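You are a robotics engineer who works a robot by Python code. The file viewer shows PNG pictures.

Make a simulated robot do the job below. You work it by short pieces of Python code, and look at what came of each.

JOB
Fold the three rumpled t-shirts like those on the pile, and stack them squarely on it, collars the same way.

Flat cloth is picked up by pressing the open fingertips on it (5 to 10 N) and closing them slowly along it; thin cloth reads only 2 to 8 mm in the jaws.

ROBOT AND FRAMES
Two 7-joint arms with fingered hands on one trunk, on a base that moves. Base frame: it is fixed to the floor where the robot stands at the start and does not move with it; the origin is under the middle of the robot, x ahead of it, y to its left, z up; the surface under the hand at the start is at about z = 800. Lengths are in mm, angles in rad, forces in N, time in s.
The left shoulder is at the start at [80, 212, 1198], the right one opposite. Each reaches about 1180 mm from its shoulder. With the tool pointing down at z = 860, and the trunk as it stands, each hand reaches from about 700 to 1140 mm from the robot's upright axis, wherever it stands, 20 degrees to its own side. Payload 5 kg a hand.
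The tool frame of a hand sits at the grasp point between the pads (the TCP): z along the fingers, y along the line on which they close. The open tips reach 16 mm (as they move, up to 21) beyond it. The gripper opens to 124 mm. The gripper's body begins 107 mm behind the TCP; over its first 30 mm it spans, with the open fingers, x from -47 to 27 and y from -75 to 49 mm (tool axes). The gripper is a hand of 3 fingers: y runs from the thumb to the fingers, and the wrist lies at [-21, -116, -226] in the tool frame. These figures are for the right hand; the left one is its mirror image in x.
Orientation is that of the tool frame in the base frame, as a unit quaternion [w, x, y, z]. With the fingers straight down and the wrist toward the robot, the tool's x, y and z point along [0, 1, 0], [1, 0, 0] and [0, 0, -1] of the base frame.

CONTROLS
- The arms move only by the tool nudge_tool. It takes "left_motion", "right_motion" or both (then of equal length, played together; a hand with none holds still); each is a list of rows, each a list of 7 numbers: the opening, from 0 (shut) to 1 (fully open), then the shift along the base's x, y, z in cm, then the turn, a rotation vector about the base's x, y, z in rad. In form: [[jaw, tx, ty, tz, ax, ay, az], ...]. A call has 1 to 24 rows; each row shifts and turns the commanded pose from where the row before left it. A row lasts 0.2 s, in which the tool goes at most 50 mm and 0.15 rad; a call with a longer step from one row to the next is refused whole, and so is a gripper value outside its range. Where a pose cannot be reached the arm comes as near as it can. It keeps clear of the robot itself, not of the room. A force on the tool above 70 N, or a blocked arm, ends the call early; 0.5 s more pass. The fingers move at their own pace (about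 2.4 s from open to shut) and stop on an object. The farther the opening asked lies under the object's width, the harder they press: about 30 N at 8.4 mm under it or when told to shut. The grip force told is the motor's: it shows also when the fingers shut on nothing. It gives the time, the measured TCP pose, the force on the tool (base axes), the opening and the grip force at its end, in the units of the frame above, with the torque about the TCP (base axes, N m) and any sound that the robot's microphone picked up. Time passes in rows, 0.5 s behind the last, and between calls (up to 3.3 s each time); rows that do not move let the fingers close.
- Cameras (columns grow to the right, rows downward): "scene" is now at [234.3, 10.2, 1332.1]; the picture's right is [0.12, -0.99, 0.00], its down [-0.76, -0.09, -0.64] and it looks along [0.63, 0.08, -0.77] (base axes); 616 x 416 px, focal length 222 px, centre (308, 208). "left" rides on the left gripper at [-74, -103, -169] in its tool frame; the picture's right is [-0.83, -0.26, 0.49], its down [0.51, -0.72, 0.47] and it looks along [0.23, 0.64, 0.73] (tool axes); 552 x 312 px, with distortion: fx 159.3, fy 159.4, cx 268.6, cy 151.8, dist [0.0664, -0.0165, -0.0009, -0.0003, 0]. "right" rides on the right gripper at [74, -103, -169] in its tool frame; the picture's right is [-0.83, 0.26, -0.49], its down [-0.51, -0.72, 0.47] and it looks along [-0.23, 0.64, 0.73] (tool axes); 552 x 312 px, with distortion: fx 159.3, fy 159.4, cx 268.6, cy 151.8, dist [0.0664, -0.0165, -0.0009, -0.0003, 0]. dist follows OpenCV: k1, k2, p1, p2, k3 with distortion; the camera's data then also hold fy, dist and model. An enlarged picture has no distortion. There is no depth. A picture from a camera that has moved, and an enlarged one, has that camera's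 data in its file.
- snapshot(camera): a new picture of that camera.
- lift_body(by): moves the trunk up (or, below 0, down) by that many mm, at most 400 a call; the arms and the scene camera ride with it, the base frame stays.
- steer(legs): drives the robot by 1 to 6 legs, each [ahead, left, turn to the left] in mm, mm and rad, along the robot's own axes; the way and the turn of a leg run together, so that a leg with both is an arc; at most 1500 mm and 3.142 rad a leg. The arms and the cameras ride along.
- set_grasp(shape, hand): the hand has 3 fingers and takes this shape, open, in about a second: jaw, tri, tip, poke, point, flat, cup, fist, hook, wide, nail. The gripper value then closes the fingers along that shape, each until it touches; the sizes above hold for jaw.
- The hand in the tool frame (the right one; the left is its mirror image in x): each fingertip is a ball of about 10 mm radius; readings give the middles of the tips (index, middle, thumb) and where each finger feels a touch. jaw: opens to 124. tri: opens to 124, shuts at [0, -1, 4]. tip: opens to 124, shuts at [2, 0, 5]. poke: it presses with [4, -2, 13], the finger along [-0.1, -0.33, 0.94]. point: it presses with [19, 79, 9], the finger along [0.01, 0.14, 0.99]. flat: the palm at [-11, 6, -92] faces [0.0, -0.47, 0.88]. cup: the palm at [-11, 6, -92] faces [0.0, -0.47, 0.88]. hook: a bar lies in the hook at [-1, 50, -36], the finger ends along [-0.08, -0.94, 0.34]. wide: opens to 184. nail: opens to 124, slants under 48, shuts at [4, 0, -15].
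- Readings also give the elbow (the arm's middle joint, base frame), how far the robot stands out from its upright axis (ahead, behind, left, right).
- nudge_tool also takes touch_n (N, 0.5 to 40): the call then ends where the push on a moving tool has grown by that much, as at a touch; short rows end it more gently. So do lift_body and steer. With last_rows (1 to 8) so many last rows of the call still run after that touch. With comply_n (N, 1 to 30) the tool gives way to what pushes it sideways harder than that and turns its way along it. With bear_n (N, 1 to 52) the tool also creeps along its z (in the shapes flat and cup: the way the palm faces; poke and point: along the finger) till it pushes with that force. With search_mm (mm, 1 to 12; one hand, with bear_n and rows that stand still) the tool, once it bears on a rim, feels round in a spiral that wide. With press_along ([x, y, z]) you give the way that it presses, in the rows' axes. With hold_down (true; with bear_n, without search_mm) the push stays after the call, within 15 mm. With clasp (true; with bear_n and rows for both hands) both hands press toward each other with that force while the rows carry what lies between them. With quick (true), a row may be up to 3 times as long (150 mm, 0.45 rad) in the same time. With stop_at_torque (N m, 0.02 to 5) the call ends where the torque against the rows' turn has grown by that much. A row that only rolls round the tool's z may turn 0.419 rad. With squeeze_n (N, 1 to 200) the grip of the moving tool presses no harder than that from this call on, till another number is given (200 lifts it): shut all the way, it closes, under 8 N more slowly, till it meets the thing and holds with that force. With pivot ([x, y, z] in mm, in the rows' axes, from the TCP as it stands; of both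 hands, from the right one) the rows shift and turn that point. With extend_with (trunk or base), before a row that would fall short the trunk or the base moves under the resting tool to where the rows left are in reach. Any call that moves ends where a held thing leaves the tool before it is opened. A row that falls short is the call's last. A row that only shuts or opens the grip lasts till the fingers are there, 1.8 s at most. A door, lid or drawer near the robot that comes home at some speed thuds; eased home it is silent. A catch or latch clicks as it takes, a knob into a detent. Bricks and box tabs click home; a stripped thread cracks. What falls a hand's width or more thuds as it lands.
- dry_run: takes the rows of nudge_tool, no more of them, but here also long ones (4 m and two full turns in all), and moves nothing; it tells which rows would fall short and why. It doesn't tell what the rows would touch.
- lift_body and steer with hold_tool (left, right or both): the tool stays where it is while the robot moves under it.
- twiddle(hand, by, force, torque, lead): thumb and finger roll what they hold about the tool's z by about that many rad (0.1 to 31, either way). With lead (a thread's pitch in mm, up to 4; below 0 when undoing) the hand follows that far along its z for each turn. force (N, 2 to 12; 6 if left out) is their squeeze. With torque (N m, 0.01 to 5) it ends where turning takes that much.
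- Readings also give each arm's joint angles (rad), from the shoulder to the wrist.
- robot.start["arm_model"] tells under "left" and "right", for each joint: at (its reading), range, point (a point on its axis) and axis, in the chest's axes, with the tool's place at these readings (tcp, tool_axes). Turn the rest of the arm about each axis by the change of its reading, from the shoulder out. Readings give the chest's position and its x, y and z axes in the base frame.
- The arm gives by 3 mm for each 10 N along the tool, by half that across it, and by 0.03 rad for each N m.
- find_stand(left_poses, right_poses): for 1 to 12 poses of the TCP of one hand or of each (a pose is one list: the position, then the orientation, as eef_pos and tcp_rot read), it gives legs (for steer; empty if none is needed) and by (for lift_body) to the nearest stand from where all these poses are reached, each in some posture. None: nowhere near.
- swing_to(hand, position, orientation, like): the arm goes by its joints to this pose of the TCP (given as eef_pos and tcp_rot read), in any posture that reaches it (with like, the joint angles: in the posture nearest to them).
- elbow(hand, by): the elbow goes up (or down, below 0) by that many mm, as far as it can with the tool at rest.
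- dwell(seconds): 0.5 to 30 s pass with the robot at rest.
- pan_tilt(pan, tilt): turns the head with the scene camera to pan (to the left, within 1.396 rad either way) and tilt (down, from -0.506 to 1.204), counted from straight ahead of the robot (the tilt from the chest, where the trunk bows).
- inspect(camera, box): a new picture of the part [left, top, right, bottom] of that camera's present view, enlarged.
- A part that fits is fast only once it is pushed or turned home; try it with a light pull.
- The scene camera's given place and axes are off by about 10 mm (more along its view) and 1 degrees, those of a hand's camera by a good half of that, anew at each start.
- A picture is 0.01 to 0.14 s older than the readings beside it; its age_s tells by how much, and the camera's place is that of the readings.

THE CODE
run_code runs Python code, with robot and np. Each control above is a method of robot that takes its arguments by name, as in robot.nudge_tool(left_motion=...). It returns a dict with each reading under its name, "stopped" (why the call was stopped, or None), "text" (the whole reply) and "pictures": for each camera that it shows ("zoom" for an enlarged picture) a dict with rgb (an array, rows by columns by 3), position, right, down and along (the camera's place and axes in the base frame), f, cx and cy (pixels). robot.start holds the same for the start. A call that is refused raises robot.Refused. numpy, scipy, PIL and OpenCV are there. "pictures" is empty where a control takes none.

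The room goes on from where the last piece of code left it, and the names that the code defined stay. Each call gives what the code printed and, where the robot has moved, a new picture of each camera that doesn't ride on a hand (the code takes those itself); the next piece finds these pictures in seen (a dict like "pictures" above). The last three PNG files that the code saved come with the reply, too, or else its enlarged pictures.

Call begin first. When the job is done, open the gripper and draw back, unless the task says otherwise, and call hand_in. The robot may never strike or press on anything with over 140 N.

Request:
begin()

```text
The code runs in /workdir/runs/start0.
time_s: 0.0
left_eef_pos: [683.1, 351.4, 1146.9]
left_tcp_rot: [0.0, 0.707, 0.708, 0.0]
left_ft_force: [0.9, 0.4, -1.2]
left_torque: [0.04, 0.0, -0.02]
left_width: 123.4
left_grip_force: 0.2
left_shape: jaw
left_fingertips: [[-9.2, 70.7, 4.2], [16.2, 70.1, 4.9], [-0.3, -72.1, 1.6]]
left_joint angles: [1.475, 0.908, -0.304, 2.044, 1.019, -1.899, 0.586]
left_elbow: [345.1, 580.7, 1051.5]
right_eef_pos: [687.8, -200.7, 1051.9]
right_tcp_rot: [0.0, 0.707, 0.707, 0.001]
right_ft_force: [-0.7, 0.0, -0.4]
right_torque: [-0.02, -0.03, -0.04]
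right_width: 123.7
right_grip_force: 0.0
right_shape: jaw
right_fingertips: [[9.8, 71.2, 3.3], [-15.8, 71.9, 5.3], [-0.2, -71.7, 0.9]]
right_joint angles: [1.62, 0.876, -0.798, 2.157, -2.21, 1.73, -2.185]
right_elbow: [384.1, -563.4, 1071.6]
trunk travel left (down, up): [-393.0, 170.0]
robot x, y, heading: [-2.6, 2.4, -0.003]
stands out: [784.0, 273.0, 679.0, 655.0]
chest position: [62.7, 0.0, 1208.3]
chest axes: [[0.8648, 0.0, -0.5022], [0.0, 1.0, 0.0], [0.5022, 0.0, 0.8648]]
head pan, tilt: [0.119, 0.88]
at 0 s; pictures: scene
```

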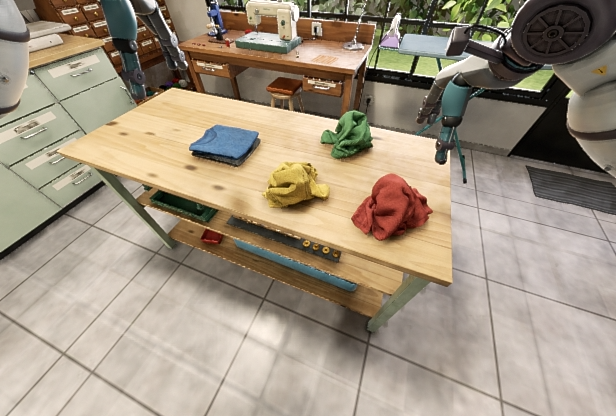

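```python
import numpy as np, time
from PIL import Image
print(robot.start.keys())
p=robot.start['pictures']['scene']
print({k:v for k,v in p.items() if k!='rgb'})
r=robot.inspect(camera='scene',box=[170,110,280,180])
z=r['pictures']['zoom']; print({k:v for k,v in z.items() if k!='rgb'}, z['rgb'].shape)
Image.fromarray(z['rgb']).save('a.png')
r=robot.inspect(camera='scene',box=[240,95,460,255])
Image.fromarray(r['pictures']['zoom']['rgb']).save('b.png')
print(robot.start['arm_model'])
```

```text
dict_keys(['stopped', 'text', 'time_s', 'left_eef_pos', 'left_tcp_rot', 'left_ft_force', 'left_torque', 'left_width', 'left_grip_force', 'left_shape', 'left_fingertips', 'left_joint angles', 'left_elbow', 'right_eef_pos', 'right_tcp_rot', 'right_ft_force', 'right_torque', 'right_width', 'right_grip_force', 'right_shape', 'right_fingertips', 'right_joint angles', 'right_elbow', 'trunk travel left (down, up)', 'robot x, y, heading', 'stands out', 'chest position', 'chest axes', 'head pan, tilt', 'pictures', 'arm_model'])
{'position': array([ 234.3,   10.2, 1332.1]), 'right': array([ 0.1184, -0.993 ,  0.    ]), 'down': array([-0.7646, -0.0911, -0.6381]), 'along': array([ 0.6336,  0.0755, -0.77  ]), 'f': 222.1, 'cx': 308.0, 'cy': 208.0, 'age_s': 0.096}
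{'position': array([ 234.3,   10.2, 1332.1]), 'right': array([ 0.1184, -0.993 ,  0.    ]), 'down': array([-0.7646, -0.0911, -0.6381]), 'along': array([ 0.6336,  0.0755, -0.77  ]), 'f': 1243.8, 'cx': 772.8, 'cy': 560.8, 'age_s': 0.096} (416, 616, 3)
{'left': {'at': [1.47533, 0.90687, -0.30439, 2.04448, 1.01927, -1.89839, 0.58573], 'range': [[-1.15192, 2.96706], [-0.40143, 2.56563], [-2.56563, 2.56563], [0.03491, 2.51327], [-2.86234, 2.86234], [-2.00713, 2.00713], [-3.00197, 3.00197]], 'point': [[20.0, 127.9, 0.0], [20.0, 211.7, 0.0], [108.0, 324.8, -8.4], [325.2, 581.9, 5.2], [351.5, 530.0, 138.9], [354.6, 372.8, 394.7], [405.3, 372.8, 373.3]], 'axis': [[0.0, -1.0, 0.0], [0.0953, 0.0, 0.9955], [-0.6134, -0.7876, 0.0587], [0.7194, -0.5879, -0.3699], [-0.0101, 0.5236, -0.8519], [-0.2147, -0.8332, -0.5096], [-0.9214, -0.0002, 0.3885]], 'slides': [False, False, False, False, False, False, False], 'tcp': [567.9, 351.5, 257.8], 'tool_axes': [[-0.0002, 1.0, 0.0002], [0.8648, 0.0001, 0.5021], [0.5021, 0.0003, -0.8648]]}, 'right': {'at': [1.62001, 0.87563, -0.79762, 2.15793, -2.20889, 1.73032, -2.1848], 'range': [[-1.15192, 2.96706], [-0.40143, 2.56563], [-2.56563, 2.56563], [0.03491, 2.51327], [-2.86234, 2.86234], [-2.00713, 2.00713], [-3.00197, 3.00197]], 'point': [[20.0, -128.0, 0.0], [20.0, -211.7, 0.0], [111.8, -322.0, 4.5], [344.5, -562.7, 41.1], [384.3, -462.5, 139.3], [406.6, -220.1, 315.2], [457.3, -220.1, 293.8]], 'axis': [[0.0, -1.0, 0.0], [0.0493, 0.0, -0.9988], [0.6397, -0.768, 0.0316], [-0.5709, -0.4473, 0.6884], [0.074, 0.8071, 0.5858], [-0.3167, 0.576, -0.7536], [0.9219, -0.0001, -0.3875]], 'slides': [False, False, False, False, False, False, False], 'tcp': [620.1, -198.8, 178.5], 'tool_axes': [[0.0001, 1.0, -0.0001], [0.8643, 0.0, 0.503], [0.503, -0.0002, -0.8643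]]}}
at 0 s; pictures: a.png, b.png
```

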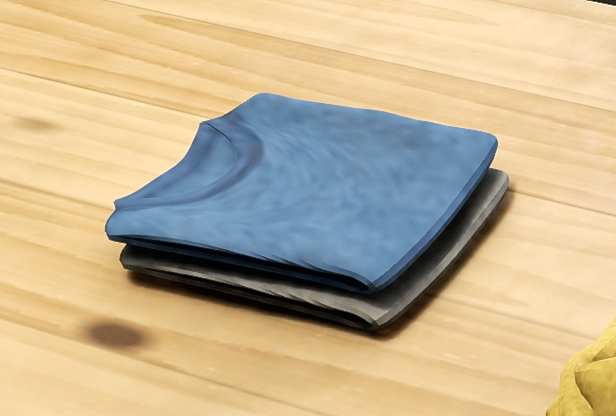

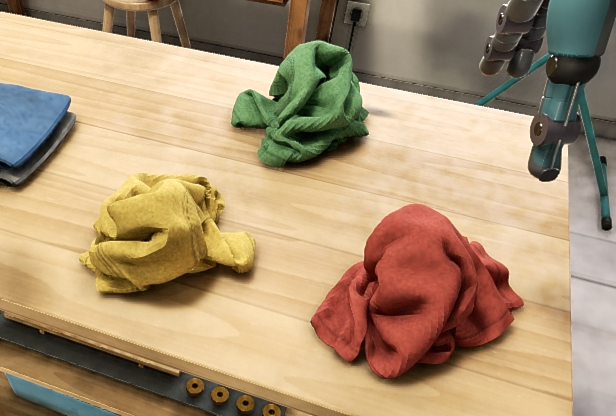

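```python
import cv2
from scipy.spatial.transform import Rotation as Rot
from PIL import ImageDraw
np.set_printoptions(precision=1,suppress=True,linewidth=160)
def ray(p,u,v):
    if 'dist' in p and p['dist'] is not None:
        K=np.array([[p['f'],0,p['cx']],[0,p.get('fy',p['f']),p['cy']],[0,0,1.]])
        x,y=cv2.undistortPoints(np.array([[[u,v]]],float),K,np.array(p['dist'],float))[0,0]
    else:
        x=(u-p['cx'])/p['f']; y=(v-p['cy'])/p['f']
    d=np.array(p['along'])+x*np.array(p['right'])+y*np.array(p['down'])
    return np.array(p['position'],float),d/np.linalg.norm(d)
def bp(p,u,v,z=800):
    o,d=ray(p,u,v); return o+d*(z-o[2])/d[2]
def proj(p,P):
    P=np.asarray(P,float); q=P-np.array(p['position'])
    Z=q@np.array(p['along']); x=q@np.array(p['right'])/Z; y=q@np.array(p['down'])/Z
    if 'dist' in p and p['dist'] is not None:
        k1,k2,p1,p2,k3=p['dist']; r2=x*x+y*y; s=1+k1*r2+k2*r2*r2+k3*r2**3
        s=np.where(r2>5,1e3,s)
        x,y=x*s+2*p1*x*y+p2*(r2+2*x*x), y*s+p1*(r2+2*y*y)+2*p2*x*y
    u=p['cx']+p['f']*x; v=p['cy']+p.get('fy',p['f'])*y
    u=np.where(Z>1,u,-1e4); v=np.where(Z>1,v,-1e4)
    return np.stack([u,v],-1)
p=robot.start['pictures']['scene']
for uv in [(57,151),(172,88),(450,142),(452,285),(190,148),(217,125),(258,132),(237,158),(295,185),(350,137),(392,210)]:
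    print(uv,bp(p,*uv))
def ortho(p,x0,x1,y0,y1,s=1.5,z=800):
    xs=np.arange(x1,x0,-s); ys=np.arange(y1,y0,-s)
    X,Y=np.meshgrid(xs,ys,indexing='ij')
    uv=proj(p,np.stack([X,Y,np.full_like(X,z)],-1)).astype(np.float32)
    im=cv2.remap(p['rgb'],uv[...,0],uv[...,1],cv2.INTER_CUBIC)
    im=Image.fromarray(im); d=ImageDraw.Draw(im,'RGBA')
    for x in range(int(np.ceil(x0/100))*100,int(x1),100):
        d.line([(0,(x1-x)/s),(im.width,(x1-x)/s)],fill=(0,0,0,60)); d.text((2,(x1-x)/s),str(x),fill=(255,0,255))
    for y in range(int(np.ceil(y0/100))*100,int(y1),100):
        d.line([((y1-y)/s,0),((y1-y)/s,im.height)],fill=(0,0,0,60)); d.text(((y1-y)/s,2),str(y),fill=(255,0,255))
    return im
ortho(p,200,1700,-700,1300,2.).save('a.png')
```

```text
(57, 151) [ 845.2 1082.   800. ]
(172, 88) [1453.3  927.1  800. ]
(450, 142) [1092.9 -477.8  800. ]
(452, 285) [ 473.3 -311.8  800. ]
(190, 148) [926.3 569.1 800. ]
(217, 125) [1106.   527.1  800. ]
(258, 132) [1072.1  328.7  800. ]
(237, 158) [886.6 361.4 800. ]
(295, 185) [767.9 118.3 800. ]
(350, 137) [1080.8  -68.   800. ]
(392, 210) [ 694.9 -196.2  800. ]
at 0 s; pictures: a.png
```

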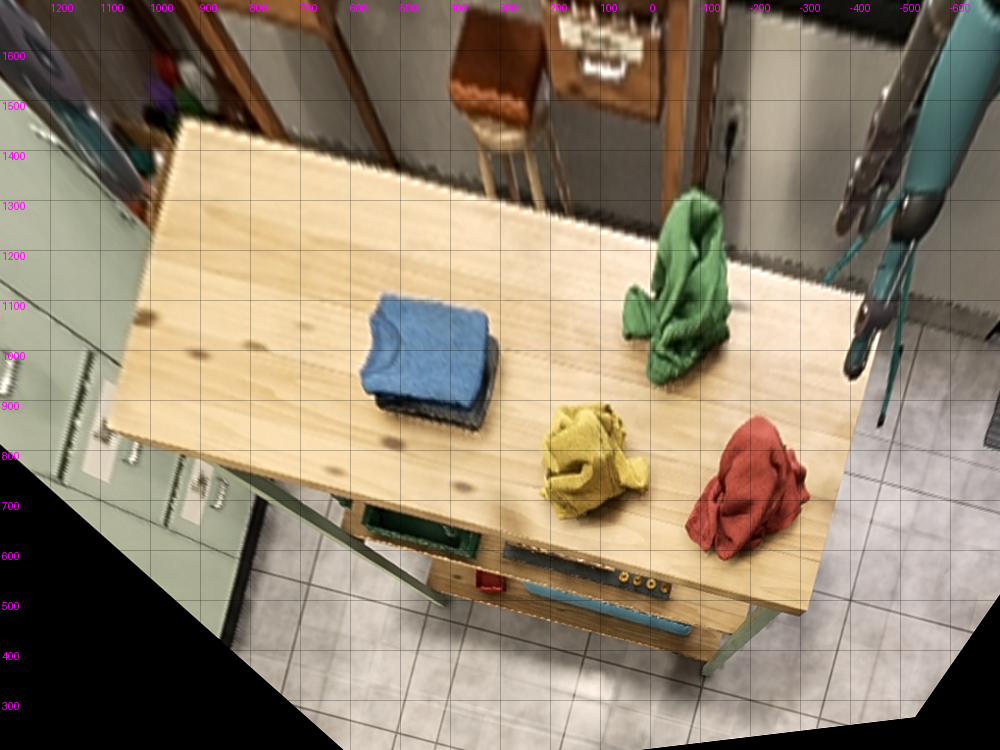

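```python
rl=robot.snapshot(camera='left'); pl=rl['pictures']['left']
rr=robot.snapshot(camera='right'); pr=rr['pictures']['right']
print({k:v for k,v in pl.items() if k!='rgb'})
print(rl['text'])
Image.fromarray(np.vstack([pl['rgb'],pr['rgb']])).resize((1104,1248),Image.LANCZOS).save('a.png')
c=proj(pl,[980,450,830]); print(c)
r=robot.inspect(camera='left',box=[int(c[0]-60),int(c[1]-40),int(c[0]+60),int(c[1]+40)])
zl=r['pictures']['zoom']; print({k:v for k,v in zl.items() if k!='rgb'})
Image.fromarray(zl['rgb']).resize((zl['rgb'].shape[1]*2,zl['rgb'].shape[0]*2),Image.LANCZOS).save('b.png')
```

```text
{'position': array([ 581.1,  277.8, 1314. ]), 'right': array([-0.3, -0.8, -0.5]), 'down': array([-0.7,  0.5, -0.5]), 'along': array([ 0.6,  0.2, -0.7]), 'f': 159.3, 'cx': 268.6, 'cy': 151.8, 'fy': 159.4, 'dist': array([ 0.1, -0. , -0. , -0. ,  0. ]), 'model': 'radial', 'age_s': 0.105}
taken
[266.4 158.5]
{'position': array([ 581.1,  277.8, 1314. ]), 'right': array([-0.3, -0.8, -0.5]), 'down': array([-0.7,  0.5, -0.5]), 'along': array([ 0.6,  0.2, -0.7]), 'f': 629.1, 'cx': 285.8, 'cy': 132.8, 'age_s': 0.105}
at 0 s; pictures: a.png, b.png
```

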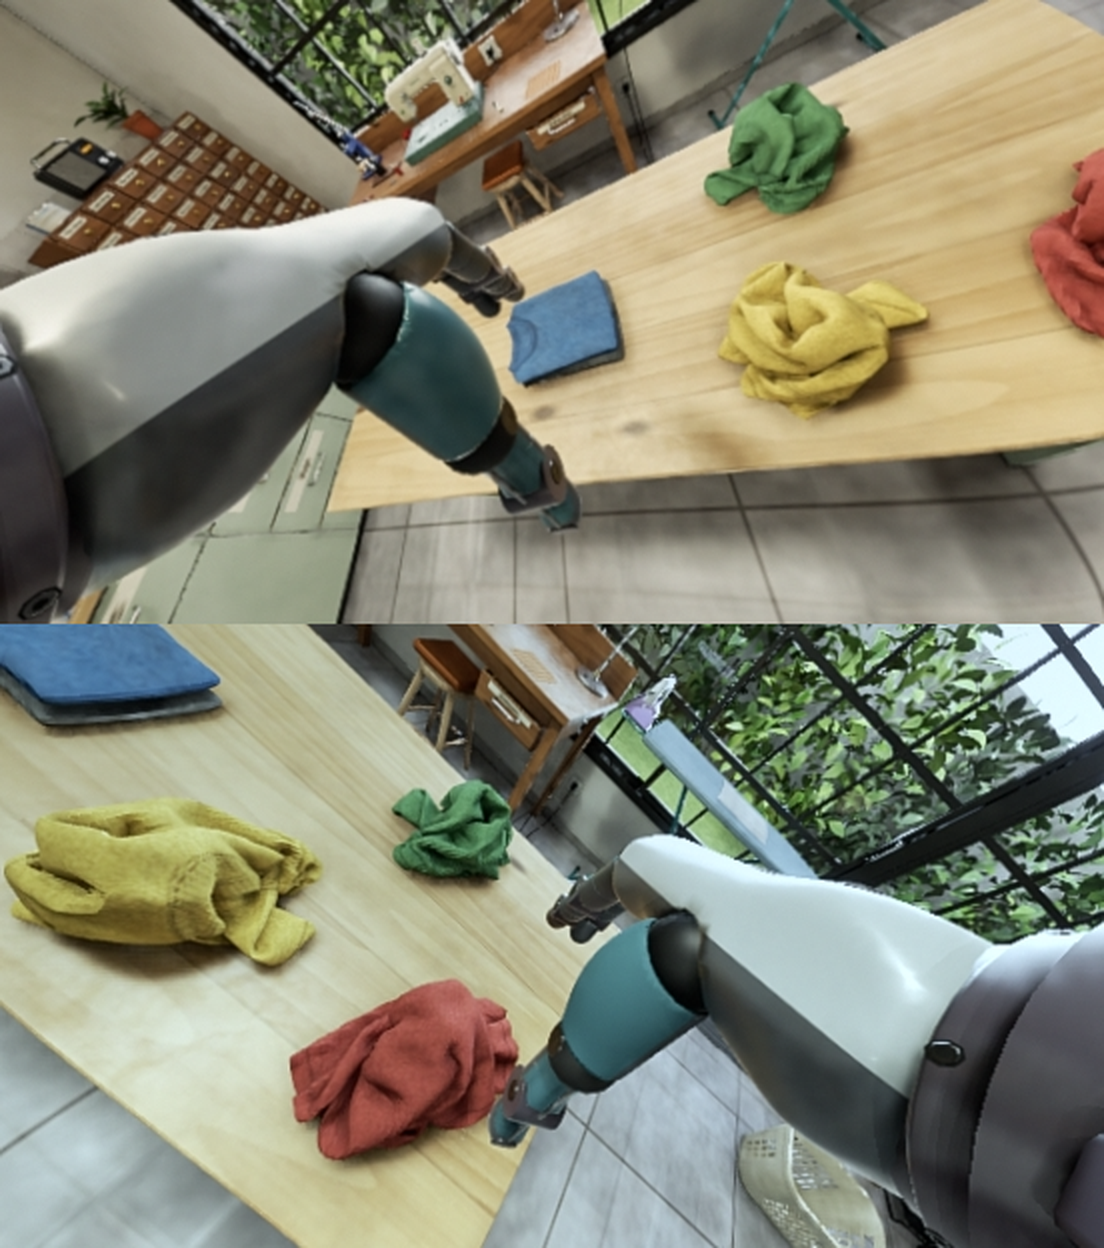

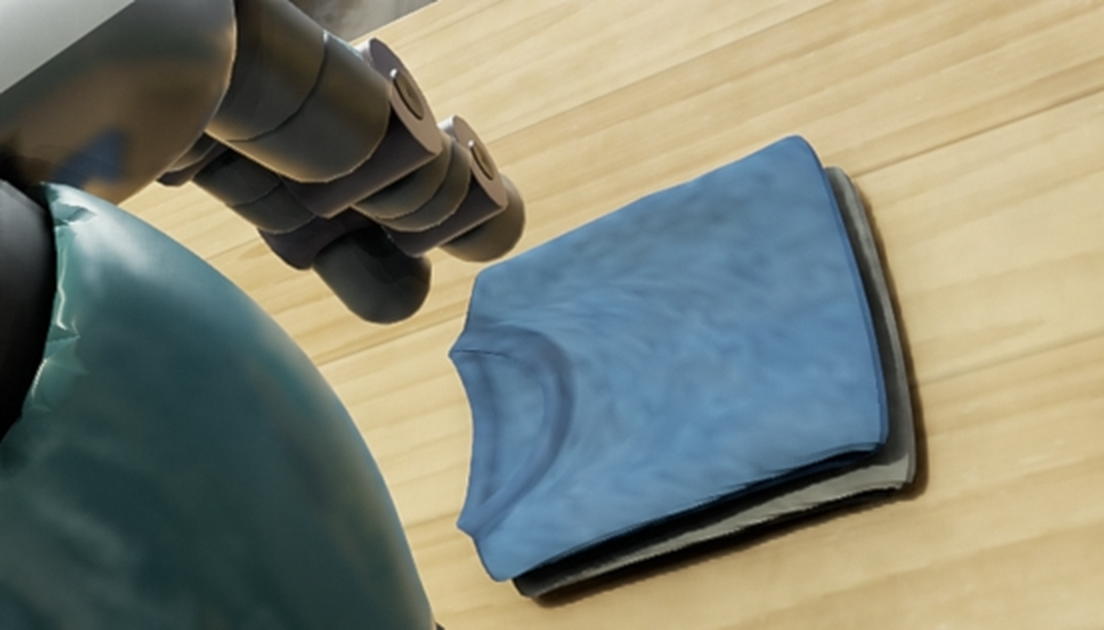

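```python
def tri(obs):
    A=np.zeros((3,3));b=np.zeros(3);rs=[]
    for p,u,v in obs:
        o,d=ray(p,u,v);M=np.eye(3)-np.outer(d,d);A+=M;b+=M@o;rs.append((o,M))
    X=np.linalg.solve(A,b)
    return X,[round(float(np.linalg.norm(M@(X-o))),1) for o,M in rs]
zs0=z
for a,b in [((107,232),(497,580)),((260,94),(478,275)),((497,138),(800,137)),((375,287),(886,440)),((115,201),(457,523)),((201,123),(449,352))]:
    print(tri([(zs0,*a),(zl,b[0]/2,b[1]/2)]))
AM=robot.start['arm_model']
def fk_chest(h,q):
    m=AM[h]; R=np.eye(3); t=np.zeros(3); pts=[];axs=[]
    for i in range(7):
        a=np.array(m['axis'][i]);a=a/np.linalg.norm(a);pt=np.array(m['point'][i])
        pts.append(R@pt+t);axs.append(R@a)
        Ri=Rot.from_rotvec(a*(q[i]-m['at'][i])).as_matrix()
        t=R@(pt-Ri@pt)+t; R=R@Ri
    return R@np.array(m['tcp'])+t, R@np.array(m['tool_axes']).T, np.array(pts),np.array(axs)
S=robot.start
for h in ['left','right']:
    P,R,pts,axs=fk_chest(h,S[h+'_joint angles'])
    C=np.array(S['chest axes']).T
    print(C@P+S['chest position'], (C@pts.T).T+S['chest position'])
print(robot.dry_run(right_motion=[[1,0,0,-22,0,0,0]])['text'])
print(robot.dry_run(right_motion=[[1,-10,0,-22,0,0,0]])['text'])
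```

```text
(array([844.5, 506.3, 857.9]), [2.0, 2.0])
(array([1004.2,  469.5,  863.1]), [0.7, 0.7])
(array([980.4, 293.6, 854.2]), [2.7, 2.7])
(array([820.4, 326.3, 849.8]), [0.7, 0.7])
(array([884. , 521.7, 853. ]), [2.2, 2.2])
(array([973.3, 500.3, 857.6]), [1.1, 1.1])
[ 683.2  352.4 1146. ] [[  80.   127.9 1198.3]
 [  80.   211.7 1198.3]
 [ 151.8  324.9 1146.8]
 [ 346.1  582.3 1049.6]
 [ 436.1  530.4 1152. ]
 [ 567.6  373.4 1371.6]
 [ 600.6  373.5 1327.6]]
[ 689.1 -199.3 1051.1] [[  80.  -128.  1198.3]
 [  80.  -211.7 1198.3]
 [ 161.6 -322.  1156.1]
 [ 381.1 -562.8 1070.9]
 [ 465.  -462.7 1135.7]
 [ 573.  -220.4 1276.5]
 [ 606.1 -220.4 1232.6]]
every row is in reach
right fingertips at the last pose, as now bent (base frame): [[759.0, -190.0, 827.0], [760.0, -215.0, 826.0], [616.0, -199.0, 829.0]]
every row is in reach
right fingertips at the last pose, as now bent (base frame): [[659.0, -190.0, 827.0], [660.0, -215.0, 826.0], [516.0, -199.0, 829.0]]
at 0 s; pictures: scene
```

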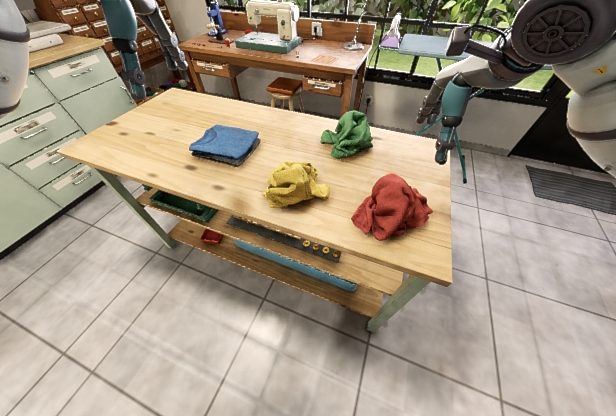

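```python
from scipy.optimize import least_squares
R0=np.array([[0,1,0],[1,0,0],[0,0,-1.]]).T
def Rz(a): return Rot.from_rotvec([0,0,np.radians(a)]).as_matrix()
def Rx(a): return Rot.from_rotvec([np.radians(a),0,0]).as_matrix()
def Ry(a): return Rot.from_rotvec([0,np.radians(a),0]).as_matrix()
def ik(h,P,R,q0,C,cp,it=80):
    Pc=C.T@(np.array(P)-cp); Rc=C.T@R
    rg=np.array(AM[h]['range']); lo=rg[:,0]+.05; hi=rg[:,1]-.05
    q=np.clip(np.array(q0,float),lo,hi)
    for k in range(it):
        p_,R_,pts,axs=fk_chest(h,q)
        e=np.r_[(Pc-p_)/300,Rot.from_matrix(Rc@R_.T).as_rotvec()]
        if np.linalg.norm(e)<2e-3: break
        J=np.vstack([np.cross(axs,p_-pts).T/300,axs.T])
        free=np.ones(7,bool)
        for _ in range(3):
            Jf=J*free
            dq=Jf.T@np.linalg.solve(Jf@Jf.T+1e-3*np.eye(6),e)
            bad=((q>=hi-1e-6)&(dq>0))|((q<=lo+1e-6)&(dq<0))
            if not bad.any(): break
            free&=~bad
        dq*=min(1,0.3/(np.abs(dq).max()+1e-9))
        q=np.clip(q+dq,lo,hi)
    return q,np.linalg.norm(e),(C@pts.T).T+cp
C=np.array(S['chest axes']).T; cp=np.array(S['chest position'])
t0=time.time()
for h,sg in [('right',1),('left',-1)]:
  for yaw in [0,45,90]:
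    print(h,'yaw',yaw)
    for x in [1200,1100,1000,900,800,700,600,500]:
        s=''
        for y in [300,200,100,0,-100,-200,-300,-400,-500]:
            q,e,pts=ik(h,[x,y*sg,810],Rz(yaw*sg)@R0,S[h+'_joint angles'],C,cp,40)
            s+=(' %4d'%pts[3][2] if e<5e-3 else '    .')
        print(x,s)
print(time.time()-t0)
```

```text
right yaw 0
1200     .    .    .    .    .    .    .    .    .
1100     .    .    .    . 1108 1088    .    .    .
1000     . 1069 1032 1015 1007 1008 1014 1024    .
900  1035 1004  986  978  977  983  995 1009 1023
800   991  970  958  955  961  975  997 1021 1044
700   963  946  937  939  953  979 1017 1061 1100
600   942  926  919  924  946  990 1055 1133 1196
500   972  953  915  923    .    .    . 1231 1290
right yaw 45
1200     .    .    .    .    .    .    .    .    .
1100     .    .    .    .    .    .    .    .    .
1000     .    .    .    .    .    .    .    .    .
900  1096 1071 1118    .    .    .    .    .    .
800   992  977  971  994 1124    .    .    .    .
700   964  951  949  957  976 1152    .    .    .
600   941  929  927  943  977 1041    .    . 1437
500   922  908  908  929  980 1064    . 1440 1454
right yaw 90
1200     .    .    .    .    .    .    .    .    .
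1100     .    .    .    .    .    .    .    .    .
1000     .    .    .    .    .    .    .    .    .
900     .    .    .    .    .    .    .    .    .
800     .    .    .    .    .    .    .    .    .
700     .    .    .    .    .    .    .    .    .
600     .    .    .    .    .    .    .    .    .
500  1097 1150 1261    .    .    .    .    . 1437
left yaw 0
1200     .    .    .    .    .    .    .    .    .
1100     .    .    .    . 1107 1080    .    .    .
1000     . 1058 1006  981  967  963  968  981 1007
900  1013  970  943  927  919  919  925  937  954
800   956  925  905  893  889  894  906  923  942
700   920  894  877  868  870  883  905  933  960
600   914  880  855  850  858  882  921  960  971
500  1010  972  918  836    .    .    .  942  911
left yaw 45
1200     .    .    .    .    .    .    .    .    .
1100     .    .    .    .    .    .    .    .    .
1000     . 1113 1031 1008  999 1003 1019 1064    .
900  1011  974  952  940  937  941  952  969  996
800   950  924  907  900  902  911  925  942  960
700   911  888  874  872  880  898  920  942  960
600   883  862  851  852  867  897  933  961  968
500   862  840  830  834  863  911  949  939  926
left yaw 90
1200     .    .    .    .    .    .    .    .    .
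1100     .    .    .    .    .    .    .    .    .
1000     .    .    .    .    .    .    .    .    .
900     . 1051 1012  996  992  998 1016 1056    .
800   992  961  943  935  935  941  954  973 1002
700   936  913  901  897  902  914  929  947  968
600   898  878  869  871  883  902  924  947  966
500   869  850  843  851  872  904  934  951  960
3.456434965133667
at 0 s; pictures: none, as the robot has not moved
```

```python
t0=time.time()
r=robot.lift_body(by=150); print(r['text']); print(time.time()-t0)
r=robot.steer(legs=[[0,0,-0.257],[0,170,0]]); print(r['text']); print(time.time()-t0)
r=robot.pan_tilt(pan=0,tilt=0.9); print(r['text'])
```

```text
time_s: 2.4
left_eef_pos: [685.4, 351.4, 1295.7]
left_tcp_rot: [0.001, 0.707, 0.707, -0.001]
left_ft_force: [0.2, -0.5, 0.4]
left_torque: [0.01, 0.02, 0.01]
left_width: 123.4
left_grip_force: 0.1
left_shape: jaw
left_fingertips: [[-9.2, 70.7, 4.2], [16.2, 70.1, 4.9], [-0.3, -72.1, 1.6]]
left_joint angles: [1.208, 0.859, -0.387, 1.909, 0.955, -1.826, 0.525]
left_elbow: [311.8, 565.6, 1212.4]
right_eef_pos: [690.8, -198.5, 1200.3]
right_tcp_rot: [-0.001, 0.706, 0.708, -0.001]
right_ft_force: [0.6, 0.1, 1.6]
right_torque: [-0.01, 0.05, -0.01]
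right_width: 123.8
right_grip_force: 0.1
right_shape: jaw
right_fingertips: [[9.8, 71.2, 3.3], [-15.8, 71.9, 5.3], [-0.2, -71.7, 0.9]]
right_joint angles: [1.478, 0.895, -1.044, 2.009, -2.171, 1.559, -2.18]
right_elbow: [338.9, -567.4, 1280.1]
trunk travel left (down, up): [-543.0, 20.0]
robot x, y, heading: [-2.5, 2.4, -0.003]
stands out: [786.0, 260.0, 662.0, 657.0]
chest position: [5.4, -0.8, 1363.8]
chest axes: [[0.9785, 0.0, -0.2064], [0.0, 1.0, 0.0], [0.2064, 0.0, 0.9785]]
head pan, tilt: [0.119, 0.88]
2.3827245235443115
time_s: 5.9
left_eef_pos: [792.5, 331.2, 1295.3]
left_tcp_rot: [0.002, 0.792, 0.611, -0.001]
left_ft_force: [0.1, -0.3, 0.5]
left_torque: [-0.04, -0.01, 0.02]
left_width: 123.7
left_grip_force: 0.0
left_shape: jaw
left_fingertips: [[-9.2, 70.7, 4.2], [16.2, 70.1, 4.9], [-0.3, -72.1, 1.6]]
left_joint angles: [1.208, 0.859, -0.389, 1.911, 0.955, -1.826, 0.527]
left_elbow: [487.6, 632.0, 1216.9]
right_eef_pos: [658.0, -202.7, 1201.4]
right_tcp_rot: [0.0, 0.791, 0.611, -0.002]
right_ft_force: [0.9, 0.2, 0.6]
right_torque: [-0.03, 0.0, 0.01]
right_width: 123.8
right_grip_force: 0.1
right_shape: jaw
right_fingertips: [[9.8, 71.2, 3.3], [-15.8, 71.9, 5.3], [-0.2, -71.7, 0.9]]
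right_joint angles: [1.478, 0.895, -1.044, 2.009, -2.171, 1.559, -2.18]
right_elbow: [225.5, -470.6, 1282.7]
trunk travel left (down, up): [-542.0, 21.0]
robot x, y, heading: [43.2, 164.3, -0.258]
stands out: [784.0, 260.0, 663.0, 656.0]
chest position: [45.8, 162.8, 1364.0]
chest axes: [[0.947, -0.2479, -0.2045], [0.253, 0.9675, -0.0008], [0.1981, -0.051, 0.9789]]
head pan, tilt: [0.119, 0.88]
5.049157619476318
time_s: 7.0
left_eef_pos: [793.4, 329.2, 1295.6]
left_tcp_rot: [0.002, 0.792, 0.611, 0.0]
left_ft_force: [0.2, 0.2, -0.3]
left_torque: [-0.02, -0.02, 0.03]
left_width: 123.7
left_grip_force: 0.1
left_shape: jaw
left_fingertips: [[-9.2, 70.7, 4.2], [16.2, 70.1, 4.9], [-0.3, -72.1, 1.6]]
left_joint angles: [1.208, 0.859, -0.389, 1.911, 0.955, -1.826, 0.527]
left_elbow: [487.6, 632.0, 1216.9]
right_eef_pos: [659.0, -204.7, 1201.5]
right_tcp_rot: [0.0, 0.791, 0.611, -0.002]
right_ft_force: [0.5, -0.4, 0.4]
right_torque: [-0.01, 0.03, 0.04]
right_width: 123.8
right_grip_force: 0.1
right_shape: jaw
right_fingertips: [[9.8, 71.2, 3.3], [-15.8, 71.9, 5.3], [-0.2, -71.7, 0.9]]
right_joint angles: [1.478, 0.895, -1.044, 2.009, -2.171, 1.559, -2.18]
right_elbow: [225.5, -470.6, 1282.7]
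trunk travel left (down, up): [-542.0, 21.0]
robot x, y, heading: [43.2, 164.3, -0.258]
stands out: [784.0, 260.0, 662.0, 657.0]
chest position: [45.7, 162.6, 1364.5]
chest axes: [[0.9469, -0.2479, -0.2045], [0.2533, 0.9674, 0.0], [0.1979, -0.0518, 0.9789]]
head pan, tilt: [0.0, 0.899]
at 7 s; pictures: scene
```

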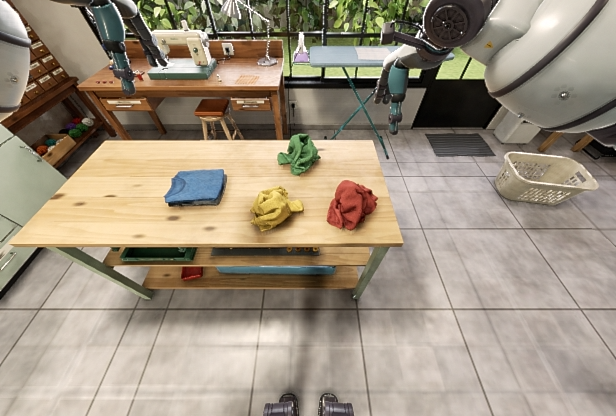

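```python
TH=-0.258
RT=Rot.from_rotvec([0,0,TH]).as_matrix()  # table -> base
ST={}
def upd(r):
    for k,v in r.items():
        if k not in('pictures','text'): ST[k]=v
    return r
upd(r)
def q2R(q): return Rot.from_quat([q[1],q[2],q[3],q[0]]).as_matrix()
def R2q(R):
    x,y,z_,w=Rot.from_matrix(R).as_quat(); return [float(w),float(x),float(y),float(z_)]
def pos(h): return RT.T@np.array(ST[h+'_eef_pos'],float)
def ori(h): return RT.T@q2R(ST[h+'_tcp_rot'])
def frc(h): return RT.T@np.array(ST[h+'_ft_force'],float)
def tips(h): return pos(h)+(ori(h)@np.array(ST[h+'_fingertips']).T).T
def base():
    b=ST['robot x, y, heading']; v=RT.T@np.array([b[0],b[1],0]); return np.array([v[0],v[1],np.degrees(b[2]-TH)])
def toT(p):
    p=dict(p)
    for k in('position','right','down','along'): p[k]=RT.T@np.array(p[k],float)
    return p
def snap(c='scene'): return toT(robot.snapshot(camera=c)['pictures'][c])
def zoom(c,box): return toT(robot.inspect(camera=c,box=[int(round(b)) for b in box])['pictures']['zoom'])
def st(hs=('left','right')):
    for h in hs:
        R=ori(h); yaw=np.degrees(np.arctan2(R[1,1],R[0,1]))
        print(h[0].upper(),pos(h),'yaw %.0f'%yaw,'z',np.round(R[:,2],2).tolist(),'F',frc(h),'w',ST[h+'_width'],'g',ST[h+'_grip_force'],'elb',np.round(RT.T@np.array(ST[h+'_elbow'])),'q',np.round(ST[h+'_joint angles'],2).tolist())
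    if ST.get('stopped'): print('STOPPED',ST['stopped'])
def extra(r):
    for l in r['text'].split('\n'):
        k=l.split(':')[0]
        if k in S or k.startswith('left_') and k in S: continue
        print('   >',l)
def swing(h,P,R,like=None):
    kw=dict(like=[float(a) for a in like]) if like is not None else {}
    r=upd(robot.swing_to(hand=h,position=[float(a) for a in RT@np.array(P,float)],orientation=R2q(RT@R),**kw)); extra(r); return r
st(); print(base())
try:
    swing('right',[750,-130,1200],R0,like=[1.2,0.86,-0.39,1.91,0.95,-1.83,0.53])
except robot.Refused as e: print('refused',e)
st()
```

```text
L [ 683.1  520.7 1295.6] yaw 0 z [0.0, -0.0, -1.0] F [ 0.1  0.2 -0.3] w 123.7 g 0.1 elb [ 310.  735. 1217.] q [1.21, 0.86, -0.39, 1.91, 0.96, -1.83, 0.53]
R [ 689.4  -29.8 1201.5] yaw 0 z [-0.0, -0.0, -1.0] F [ 0.6 -0.3  0.4] w 123.8 g 0.1 elb [ 338. -397. 1283.] q [1.48, 0.9, -1.04, 2.01, -2.17, 1.56, -2.18]
[ -0.2 169.9   0. ]
L [ 683.3  520.8 1295.8] yaw 0 z [0.0, -0.0, -1.0] F [ 0.3 -0.4  0.8] w 123.7 g 0.0 elb [ 310.  735. 1217.] q [1.21, 0.86, -0.39, 1.91, 0.96, -1.83, 0.53]
R [ 749.9 -130.2 1201.2] yaw -0 z [0.0, 0.0, -1.0] F [ 0.1 -0.3 -0.2] w 123.9 g 0.1 elb [ 321. -390. 1221.] q [1.26, 0.86, -0.71, 1.82, 0.91, -1.56, 0.64]
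at 13 s; pictures: scene
```

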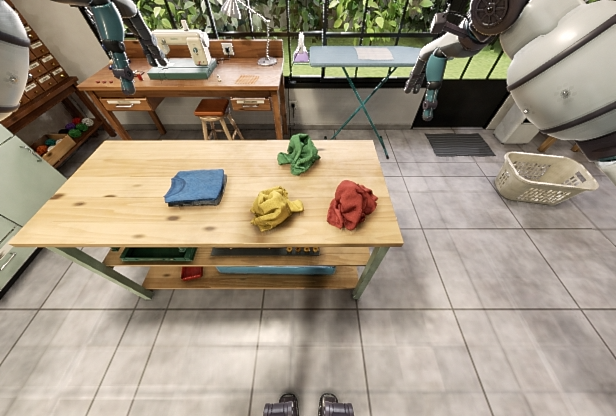

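```python
JAW={'left':1.0,'right':1.0}
def G(yaw=0,pitch=0,roll=0):
    # yaw about z; pitch>0 leans fingers forward (about tool x); roll about closing line
    return Rz(yaw)@Ry(-pitch)@Rx(roll)@R0
def mkrows(paths,step=40,astep=0.13,nmin=1):
    # paths: {hand:[(P or None,R or None,jaw or None),...]} equal numbers of waypoints
    cur={h:(pos(h),ori(h),JAW[h]) for h in paths}; rows={h:[] for h in paths}
    n=len(next(iter(paths.values())))
    for i in range(n):
        tg={};N=nmin
        for h in paths:
            w=tuple(paths[h][i])+(None,None)
            P=cur[h][0] if w[0] is None else np.array(w[0],float); R=cur[h][1] if w[1] is None else w[1]; j=cur[h][2] if w[2] is None else w[2]
            rv=Rot.from_matrix(R@cur[h][1].T).as_rotvec(); d=P-cur[h][0]
            tg[h]=(P,R,j,d,rv); N=max(N,int(np.ceil(np.linalg.norm(d)/step-1e-6)),int(np.ceil(np.linalg.norm(rv)/astep-1e-6)))
        for h in paths:
            P,R,j,d,rv=tg[h]
            for k in range(N):
                rows[h].append([float(j)]+[float(a) for a in RT@d/N/10]+[float(a) for a in RT@rv/N])
            cur[h]=(P,R,j)
    return rows
def play(rows,**kw):
    n=len(next(iter(rows.values()))); k=int(np.ceil(n/24)); m=int(np.ceil(n/k)); r=None
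    for i in range(0,n,m):
        r=upd(robot.nudge_tool(**{h+'_motion':rows[h][i:i+m] for h in rows},**kw))
        for h in rows: JAW[h]=rows[h][min(n,i+m)-1][0]
        extra(r)
        if r['stopped']: break
    return r
def go(L=None,R=None,step=40,astep=0.13,nmin=1,dry=False,**kw):
    paths={}
    for h,w in(('left',L),('right',R)):
        if w is not None: paths[h]=w if isinstance(w,list) else [w]
    if dry:
        rows=mkrows(paths,1e4,1.0,1); r=robot.dry_run(**{h+'_motion':rows[h] for h in rows}); print(r['text']); return r
    r=play(mkrows(paths,step,astep,nmin),**kw)
    if 'touch_n' not in kw and 'bear_n' not in kw:
        for h in paths:
            Ps=[w[0] for w in paths[h] if w[0] is not None]
            if Ps and np.linalg.norm(pos(h)-np.array(Ps[-1]))>6: print('!! off',h,pos(h)-np.array(Ps[-1]))
    return r
def mv(h,*a,**kw): return go(**{('L' if h=='left' else 'R'):list(a)},**kw)
def chestT(): return RT.T@np.array(ST['chest axes']).T, RT.T@np.array(ST['chest position'])
def reach(h,R,z=810):
    C,cp=chestT(); sg=1 if h=='right' else -1; b=base()
    for x in [1100,1000,900,800,700,600,500]:
        s=''
        for y in [300,200,100,0,-100,-200,-300,-400,-500]:
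            q,e,pts=ik(h,[x+b[0],y*sg+b[1],z],R,[1.2,0.86,-0.39,1.91,0.95,-1.83,0.53],C,cp,60)
            s+=(' %4d'%pts[3][2] if e<5e-3 else '    .')
        print(x,s)
for yaw in [-45,0,45,90]:
    print(yaw); reach('right',G(yaw))
p=snap(); ortho(p,450,1300,-300,1350,1.5).save('a.png')
```

```text
-45
1100     .    .    .    .    .    .    .    .    .
1000     .    .    .    .    .    .    .    .    .
900     .    .    . 1103 1076 1066 1066 1074 1092
800     . 1105 1054 1029 1018 1016 1022 1034 1049
700  1135 1031 1002  988  985  991 1004 1022 1043
600  1124 1096 1055  959  964  978 1002 1031 1062
500  1155 1153 1148 1109  942  976 1013 1058 1100
0
1100     .    .    .    .    .    .    .    .    .
1000     .    .    .    . 1191 1164    .    .    .
900     . 1149 1091 1067 1057 1057 1064 1079 1104
800  1100 1054 1029 1016 1014 1020 1032 1048 1067
700  1038 1008  991  986  990 1003 1023 1046 1069
600  1000  976  965  965  978 1001 1032 1067 1099
500   971  951  945  952  974 1011 1057 1104 1138
45
1100     .    .    .    .    .    .    .    .    .
1000     .    .    .    .    .    .    .    .    .
900     .    . 1118 1097 1091 1095 1111 1155    .
800  1101 1063 1045 1038 1039 1047 1059 1075 1099
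700  1038 1015 1005 1005 1014 1029 1048 1064 1080
600   999  982  977  984 1002 1028 1058 1083 1097
500   970  956  955  971 1001 1043 1088 1126 1133
90
1100     .    .    .    .    .    .    .    .    .
1000     .    .    .    .    .    .    .    .    .
900     .    .    .    .    .    .    .    .    .
800     . 1139 1102 1087 1085 1093 1110 1149    .
700  1083 1054 1040 1036 1040 1050 1064 1082 1107
600  1031 1013 1006 1009 1020 1036 1054 1072 1089
500   996  982  981  992 1013 1039 1066 1088 1103
at 13 s; pictures: a.png
```

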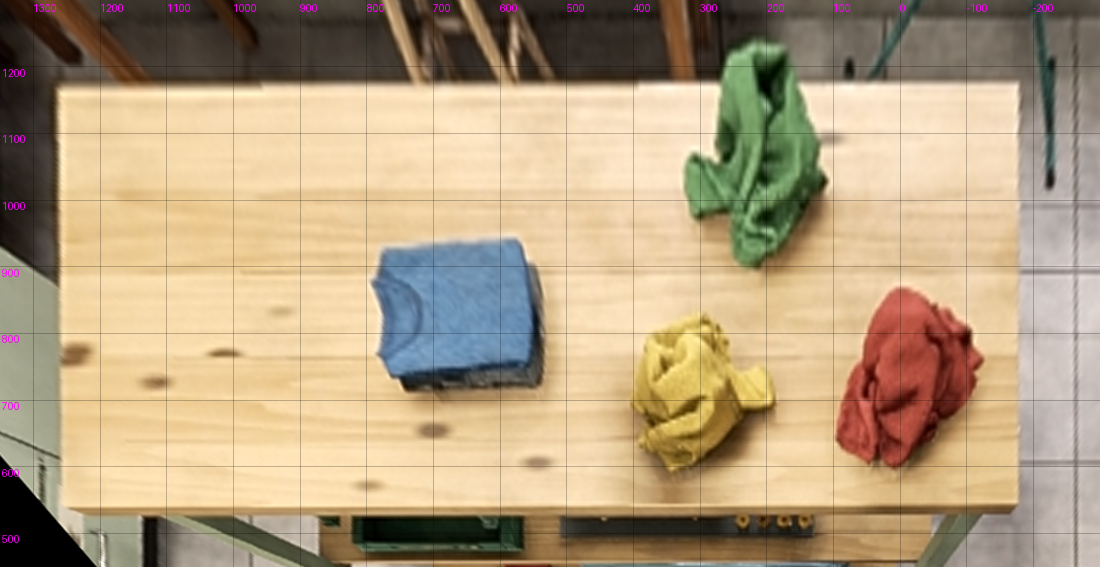

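```python
r=upd(robot.steer(legs=[[120,0,0]])); extra(r); print(base())
r=upd(robot.pan_tilt(pan=0,tilt=0.85))
go(R=([900,-40,1100],G(0),0.0),L=([850,500,1150],G(0),1.0)); st()
```

```text
[118.9 165.6  -0.1]
   > left joints allow a turn about the tool's z of: [3.491, -2.443]
   > right joints allow a turn about the tool's z of: [2.269, -3.491]
L [ 849.5  501.2 1149.3] yaw 0 z [0.0, -0.0, -1.0] F [-1.  -1.   0.5] w 123.7 g 0.0 elb [ 407.  730. 1164.] q [1.04, 0.86, -0.52, 1.86, 0.83, -1.56, 0.55]
R [ 899.8  -38.7 1100.2] yaw -0 z [0.0, 0.0, -1.0] F [ 0.4 -0.5 -0.5] w 76.9 g 0.1 elb [ 476. -335. 1169.] q [1.19, 0.71, -0.81, 1.76, 0.72, -1.49, 0.73]
at 17 s; pictures: scene
```

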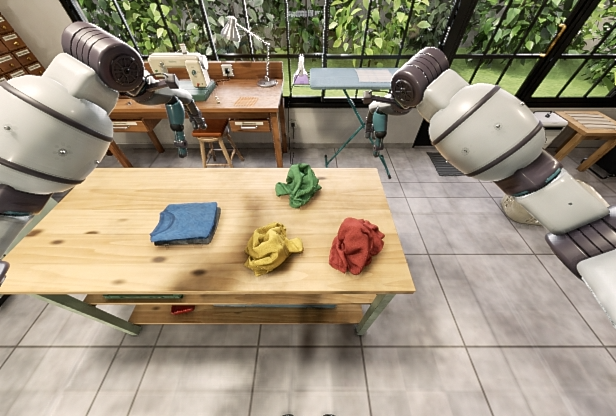

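```python
def extra(r):
    for l in r['text'].split('\n'):
        k=l.split(':')[0]
        if k in S or 'joints allow a turn' in l or l.startswith('at '): continue
        print('   >',l)
def show(ims,name='a.png',cols=None,scale=1):
    ims=[Image.fromarray(i['rgb']) if isinstance(i,dict) else (Image.fromarray(i) if isinstance(i,np.ndarray) else i) for i in ims]
    cols=cols or len(ims); w=max(i.width for i in ims); hh=max(i.height for i in ims); rws=int(np.ceil(len(ims)/cols))
    o=Image.new('RGB',(w*cols,hh*rws))
    for k,i in enumerate(ims): o.paste(i,((k%cols)*w,(k//cols)*hh))
    if scale!=1: o=o.resize((int(o.width*scale),int(o.height*scale)),Image.LANCZOS)
    o.save(name)
def zoomat(c,P,w,p=None):
    p=p or snap(c); u,v=proj(p,P); H,W=p['rgb'].shape[:2]; hh=w*H/W
    u=np.clip(u,w/2,W-w/2); v=np.clip(v,hh/2,H-hh/2)
    return zoom(c,[u-w/2,v-hh/2,u+w/2,v+hh/2])
def mark(p,Ps,col=(255,0,255),r=4):
    im=Image.fromarray(p['rgb']) if isinstance(p,dict) else p; d=ImageDraw.Draw(im)
    for P in np.atleast_2d(Ps):
        u,v=proj(p,P); d.line([(u-r,v),(u+r,v)],fill=col); d.line([(u,v-r),(u,v+r)],fill=col)
    return im
go(R=([950,-20,850],G(0),0.0)); st(['right'])
go(R=([950,-20,795],G(0),0.0),step=3,touch_n=3); st(['right']); print(tips('right'))
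zz=zoomat('scene',pos('right'),100)
hz=zoomat('right',pos('right'),120)
show([mark(zz,tips('right')),mark(hz,tips('right'))])
```

```text
R [948.2 -19.8 849.6] yaw 0 z [-0.0, 0.0, -1.0] F [-0.2  0.1 -0.4] w 0.0 g 30.0 elb [ 457. -274. 1079.] q [1.0, 0.56, -0.92, 1.41, 0.52, -1.09, 0.71]
   > stopped in row 14 (right hand): the force on the tool changed by as much as was asked; the commanded pose now lies on the row's line, as far along as the tool got
R [950.6 -20.  816.2] yaw 0 z [-0.0, 0.0, -1.0] F [-0.4  0.9  0.7] w 0.0 g 30.1 elb [ 456. -269. 1071.] q [0.98, 0.55, -0.94, 1.36, 0.5, -1.03, 0.71]
STOPPED stopped in row 14 (right hand): the force on the tool changed by as much as was asked; the commanded pose now lies on the row's line, as far along as the tool got
[[955.7 -13.2 812.7]
 [952.6 -34.7 813.6]
 [945.3 -22.2 814.1]]
at 25 s; pictures: scene, a.png
```

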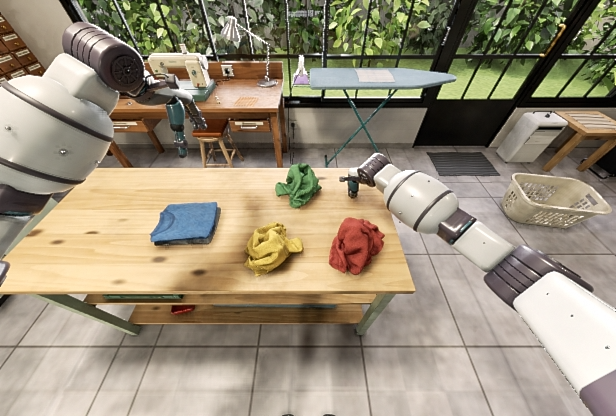

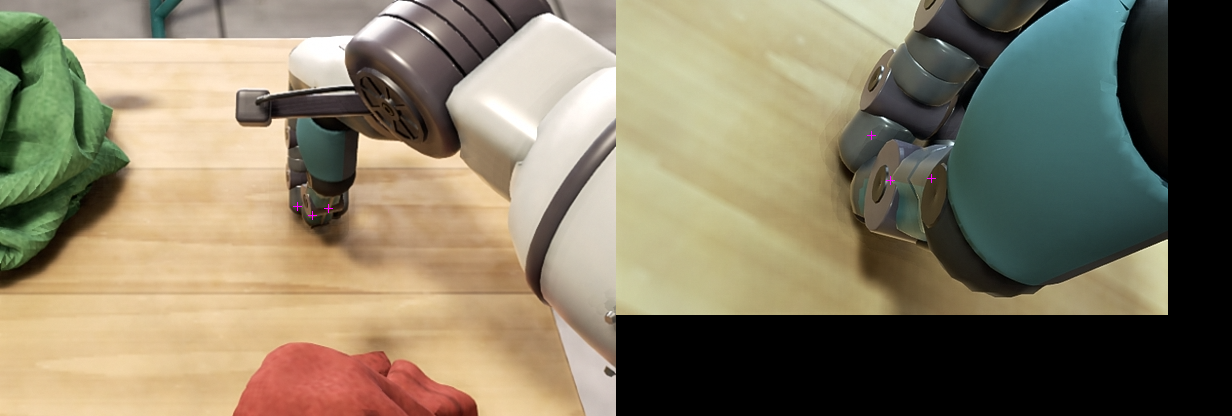

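```python
def nudge(h,d=(0,0,0),jaw=None,n=1,rv=(0,0,0),still=0,**kw):
    j=JAW[h] if jaw is None else jaw
    row=[float(j)]+[float(a) for a in RT@np.array(d,float)/10/n]+[float(a) for a in RT@np.array(rv,float)/n]
    return play({h:[row]*n+[[float(j),0,0,0,0,0,0]]*still},**kw)
for i in range(3):
    nudge('right',(0,0,-1),still=2); print(pos('right'),frc('right'))
nudge('right',(0,0,30),n=2)
for j in [0.1,0.2,0.3,0.5,1.0]:
    nudge('right',jaw=j,still=2); print(j,ST['right_width'],ST['right_fingertips'])
zz=zoomat('scene',pos('right'),100)
hz=zoomat('right',pos('right'),200)
show([mark(zz,tips('right')),mark(hz,tips('right'))])
```

```text
> left_mean force: [-0.04, -0.33, 0.04]
   > right_mean force: [-0.31, 0.28, 1.93]
[950.5 -20.1 816.1] [-0.1 -0.5  2.9]
   > left_mean force: [0.07, -0.04, 0.63]
   > right_mean force: [0.17, -0.51, 4.28]
[950.5 -20.1 816. ] [ 0.  -0.4  4.5]
   > left_mean force: [-0.38, 0.33, -0.04]
   > right_mean force: [-0.09, -0.2, 5.97]
[950.6 -20.  815.9] [-0.2 -1.5  6.5]
   > left_mean force: [0.03, -0.1, 0.21]
   > right_mean force: [-0.11, -0.31, -0.11]
0.1 12.4 [[7.9, 15.5, 4.8], [-15.1, 16.0, 5.4], [-0.1, -16.6, 4.7]]
   > left_mean force: [-0.24, -0.01, -0.11]
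   > right_mean force: [0.13, -0.1, 0.13]
0.2 24.1 [[7.8, 22.0, 5.0], [-15.7, 22.1, 5.5], [0.9, -22.3, 4.3]]
   > left_mean force: [-0.2, -0.08, -0.03]
   > right_mean force: [0.19, -0.08, 0.03]
0.3 35.8 [[7.6, 27.7, 5.0], [-16.3, 28.8, 4.9], [0.4, -31.0, 3.2]]
   > left_mean force: [-0.02, 0.02, 0.08]
   > right_mean force: [-0.13, -0.04, -0.11]
0.5 59.4 [[9.0, 40.4, 4.8], [-15.5, 40.4, 5.6], [-0.9, -42.4, 3.0]]
   > left_mean force: [-0.1, -0.03, 0.03]
   > right_mean force: [0.08, -0.03, -0.02]
1.0 119.7 [[8.8, 68.3, 6.0], [-16.0, 70.8, 4.7], [-0.6, -72.4, 1.8]]
at 35 s; pictures: scene, a.png
```

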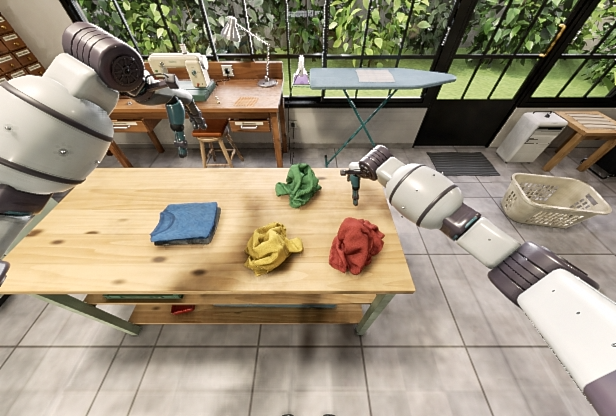

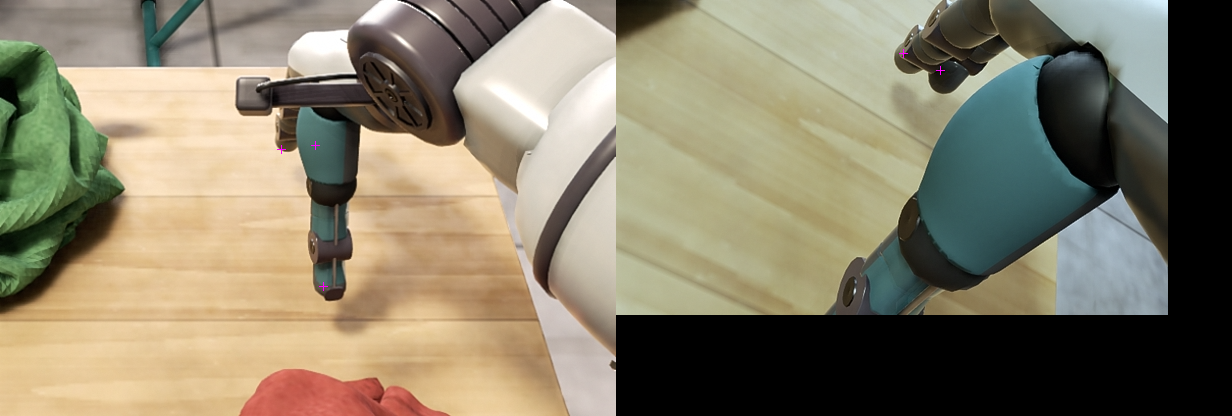

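```python
ZT=801
def extra(r):
    for l in r['text'].split('\n'):
        k=l.split(':')[0]
        if k in S or 'joints allow a turn' in l or l.startswith('at ') or 'mean force' in l: continue
        print('   >',l)
def mark(p,Ps,col=(255,0,255),r=6,lab=False):
    im=Image.fromarray(p['rgb']); d=ImageDraw.Draw(im)
    for i,P in enumerate(np.atleast_2d(Ps)):
        u,v=[int(round(float(a))) for a in proj(p,P)]; d.line([(u-r,v),(u+r,v)],fill=col,width=2); d.line([(u,v-r),(u,v+r)],fill=col,width=2)
        if lab: d.text((u+r,v),str(i),fill=col)
    return im
go(R=([850,-120,1080],G(0),1.0))
p=snap()
zg=zoomat('scene',[1010,210,850],103,p); zy=zoomat('scene',[700,310,840],103,p); zr=zoomat('scene',[720,0,850],103,p)
pl=snap('left')
show([zg,zy,zr,pl],cols=2)
```

```text
at 37 s; pictures: scene, a.png
```

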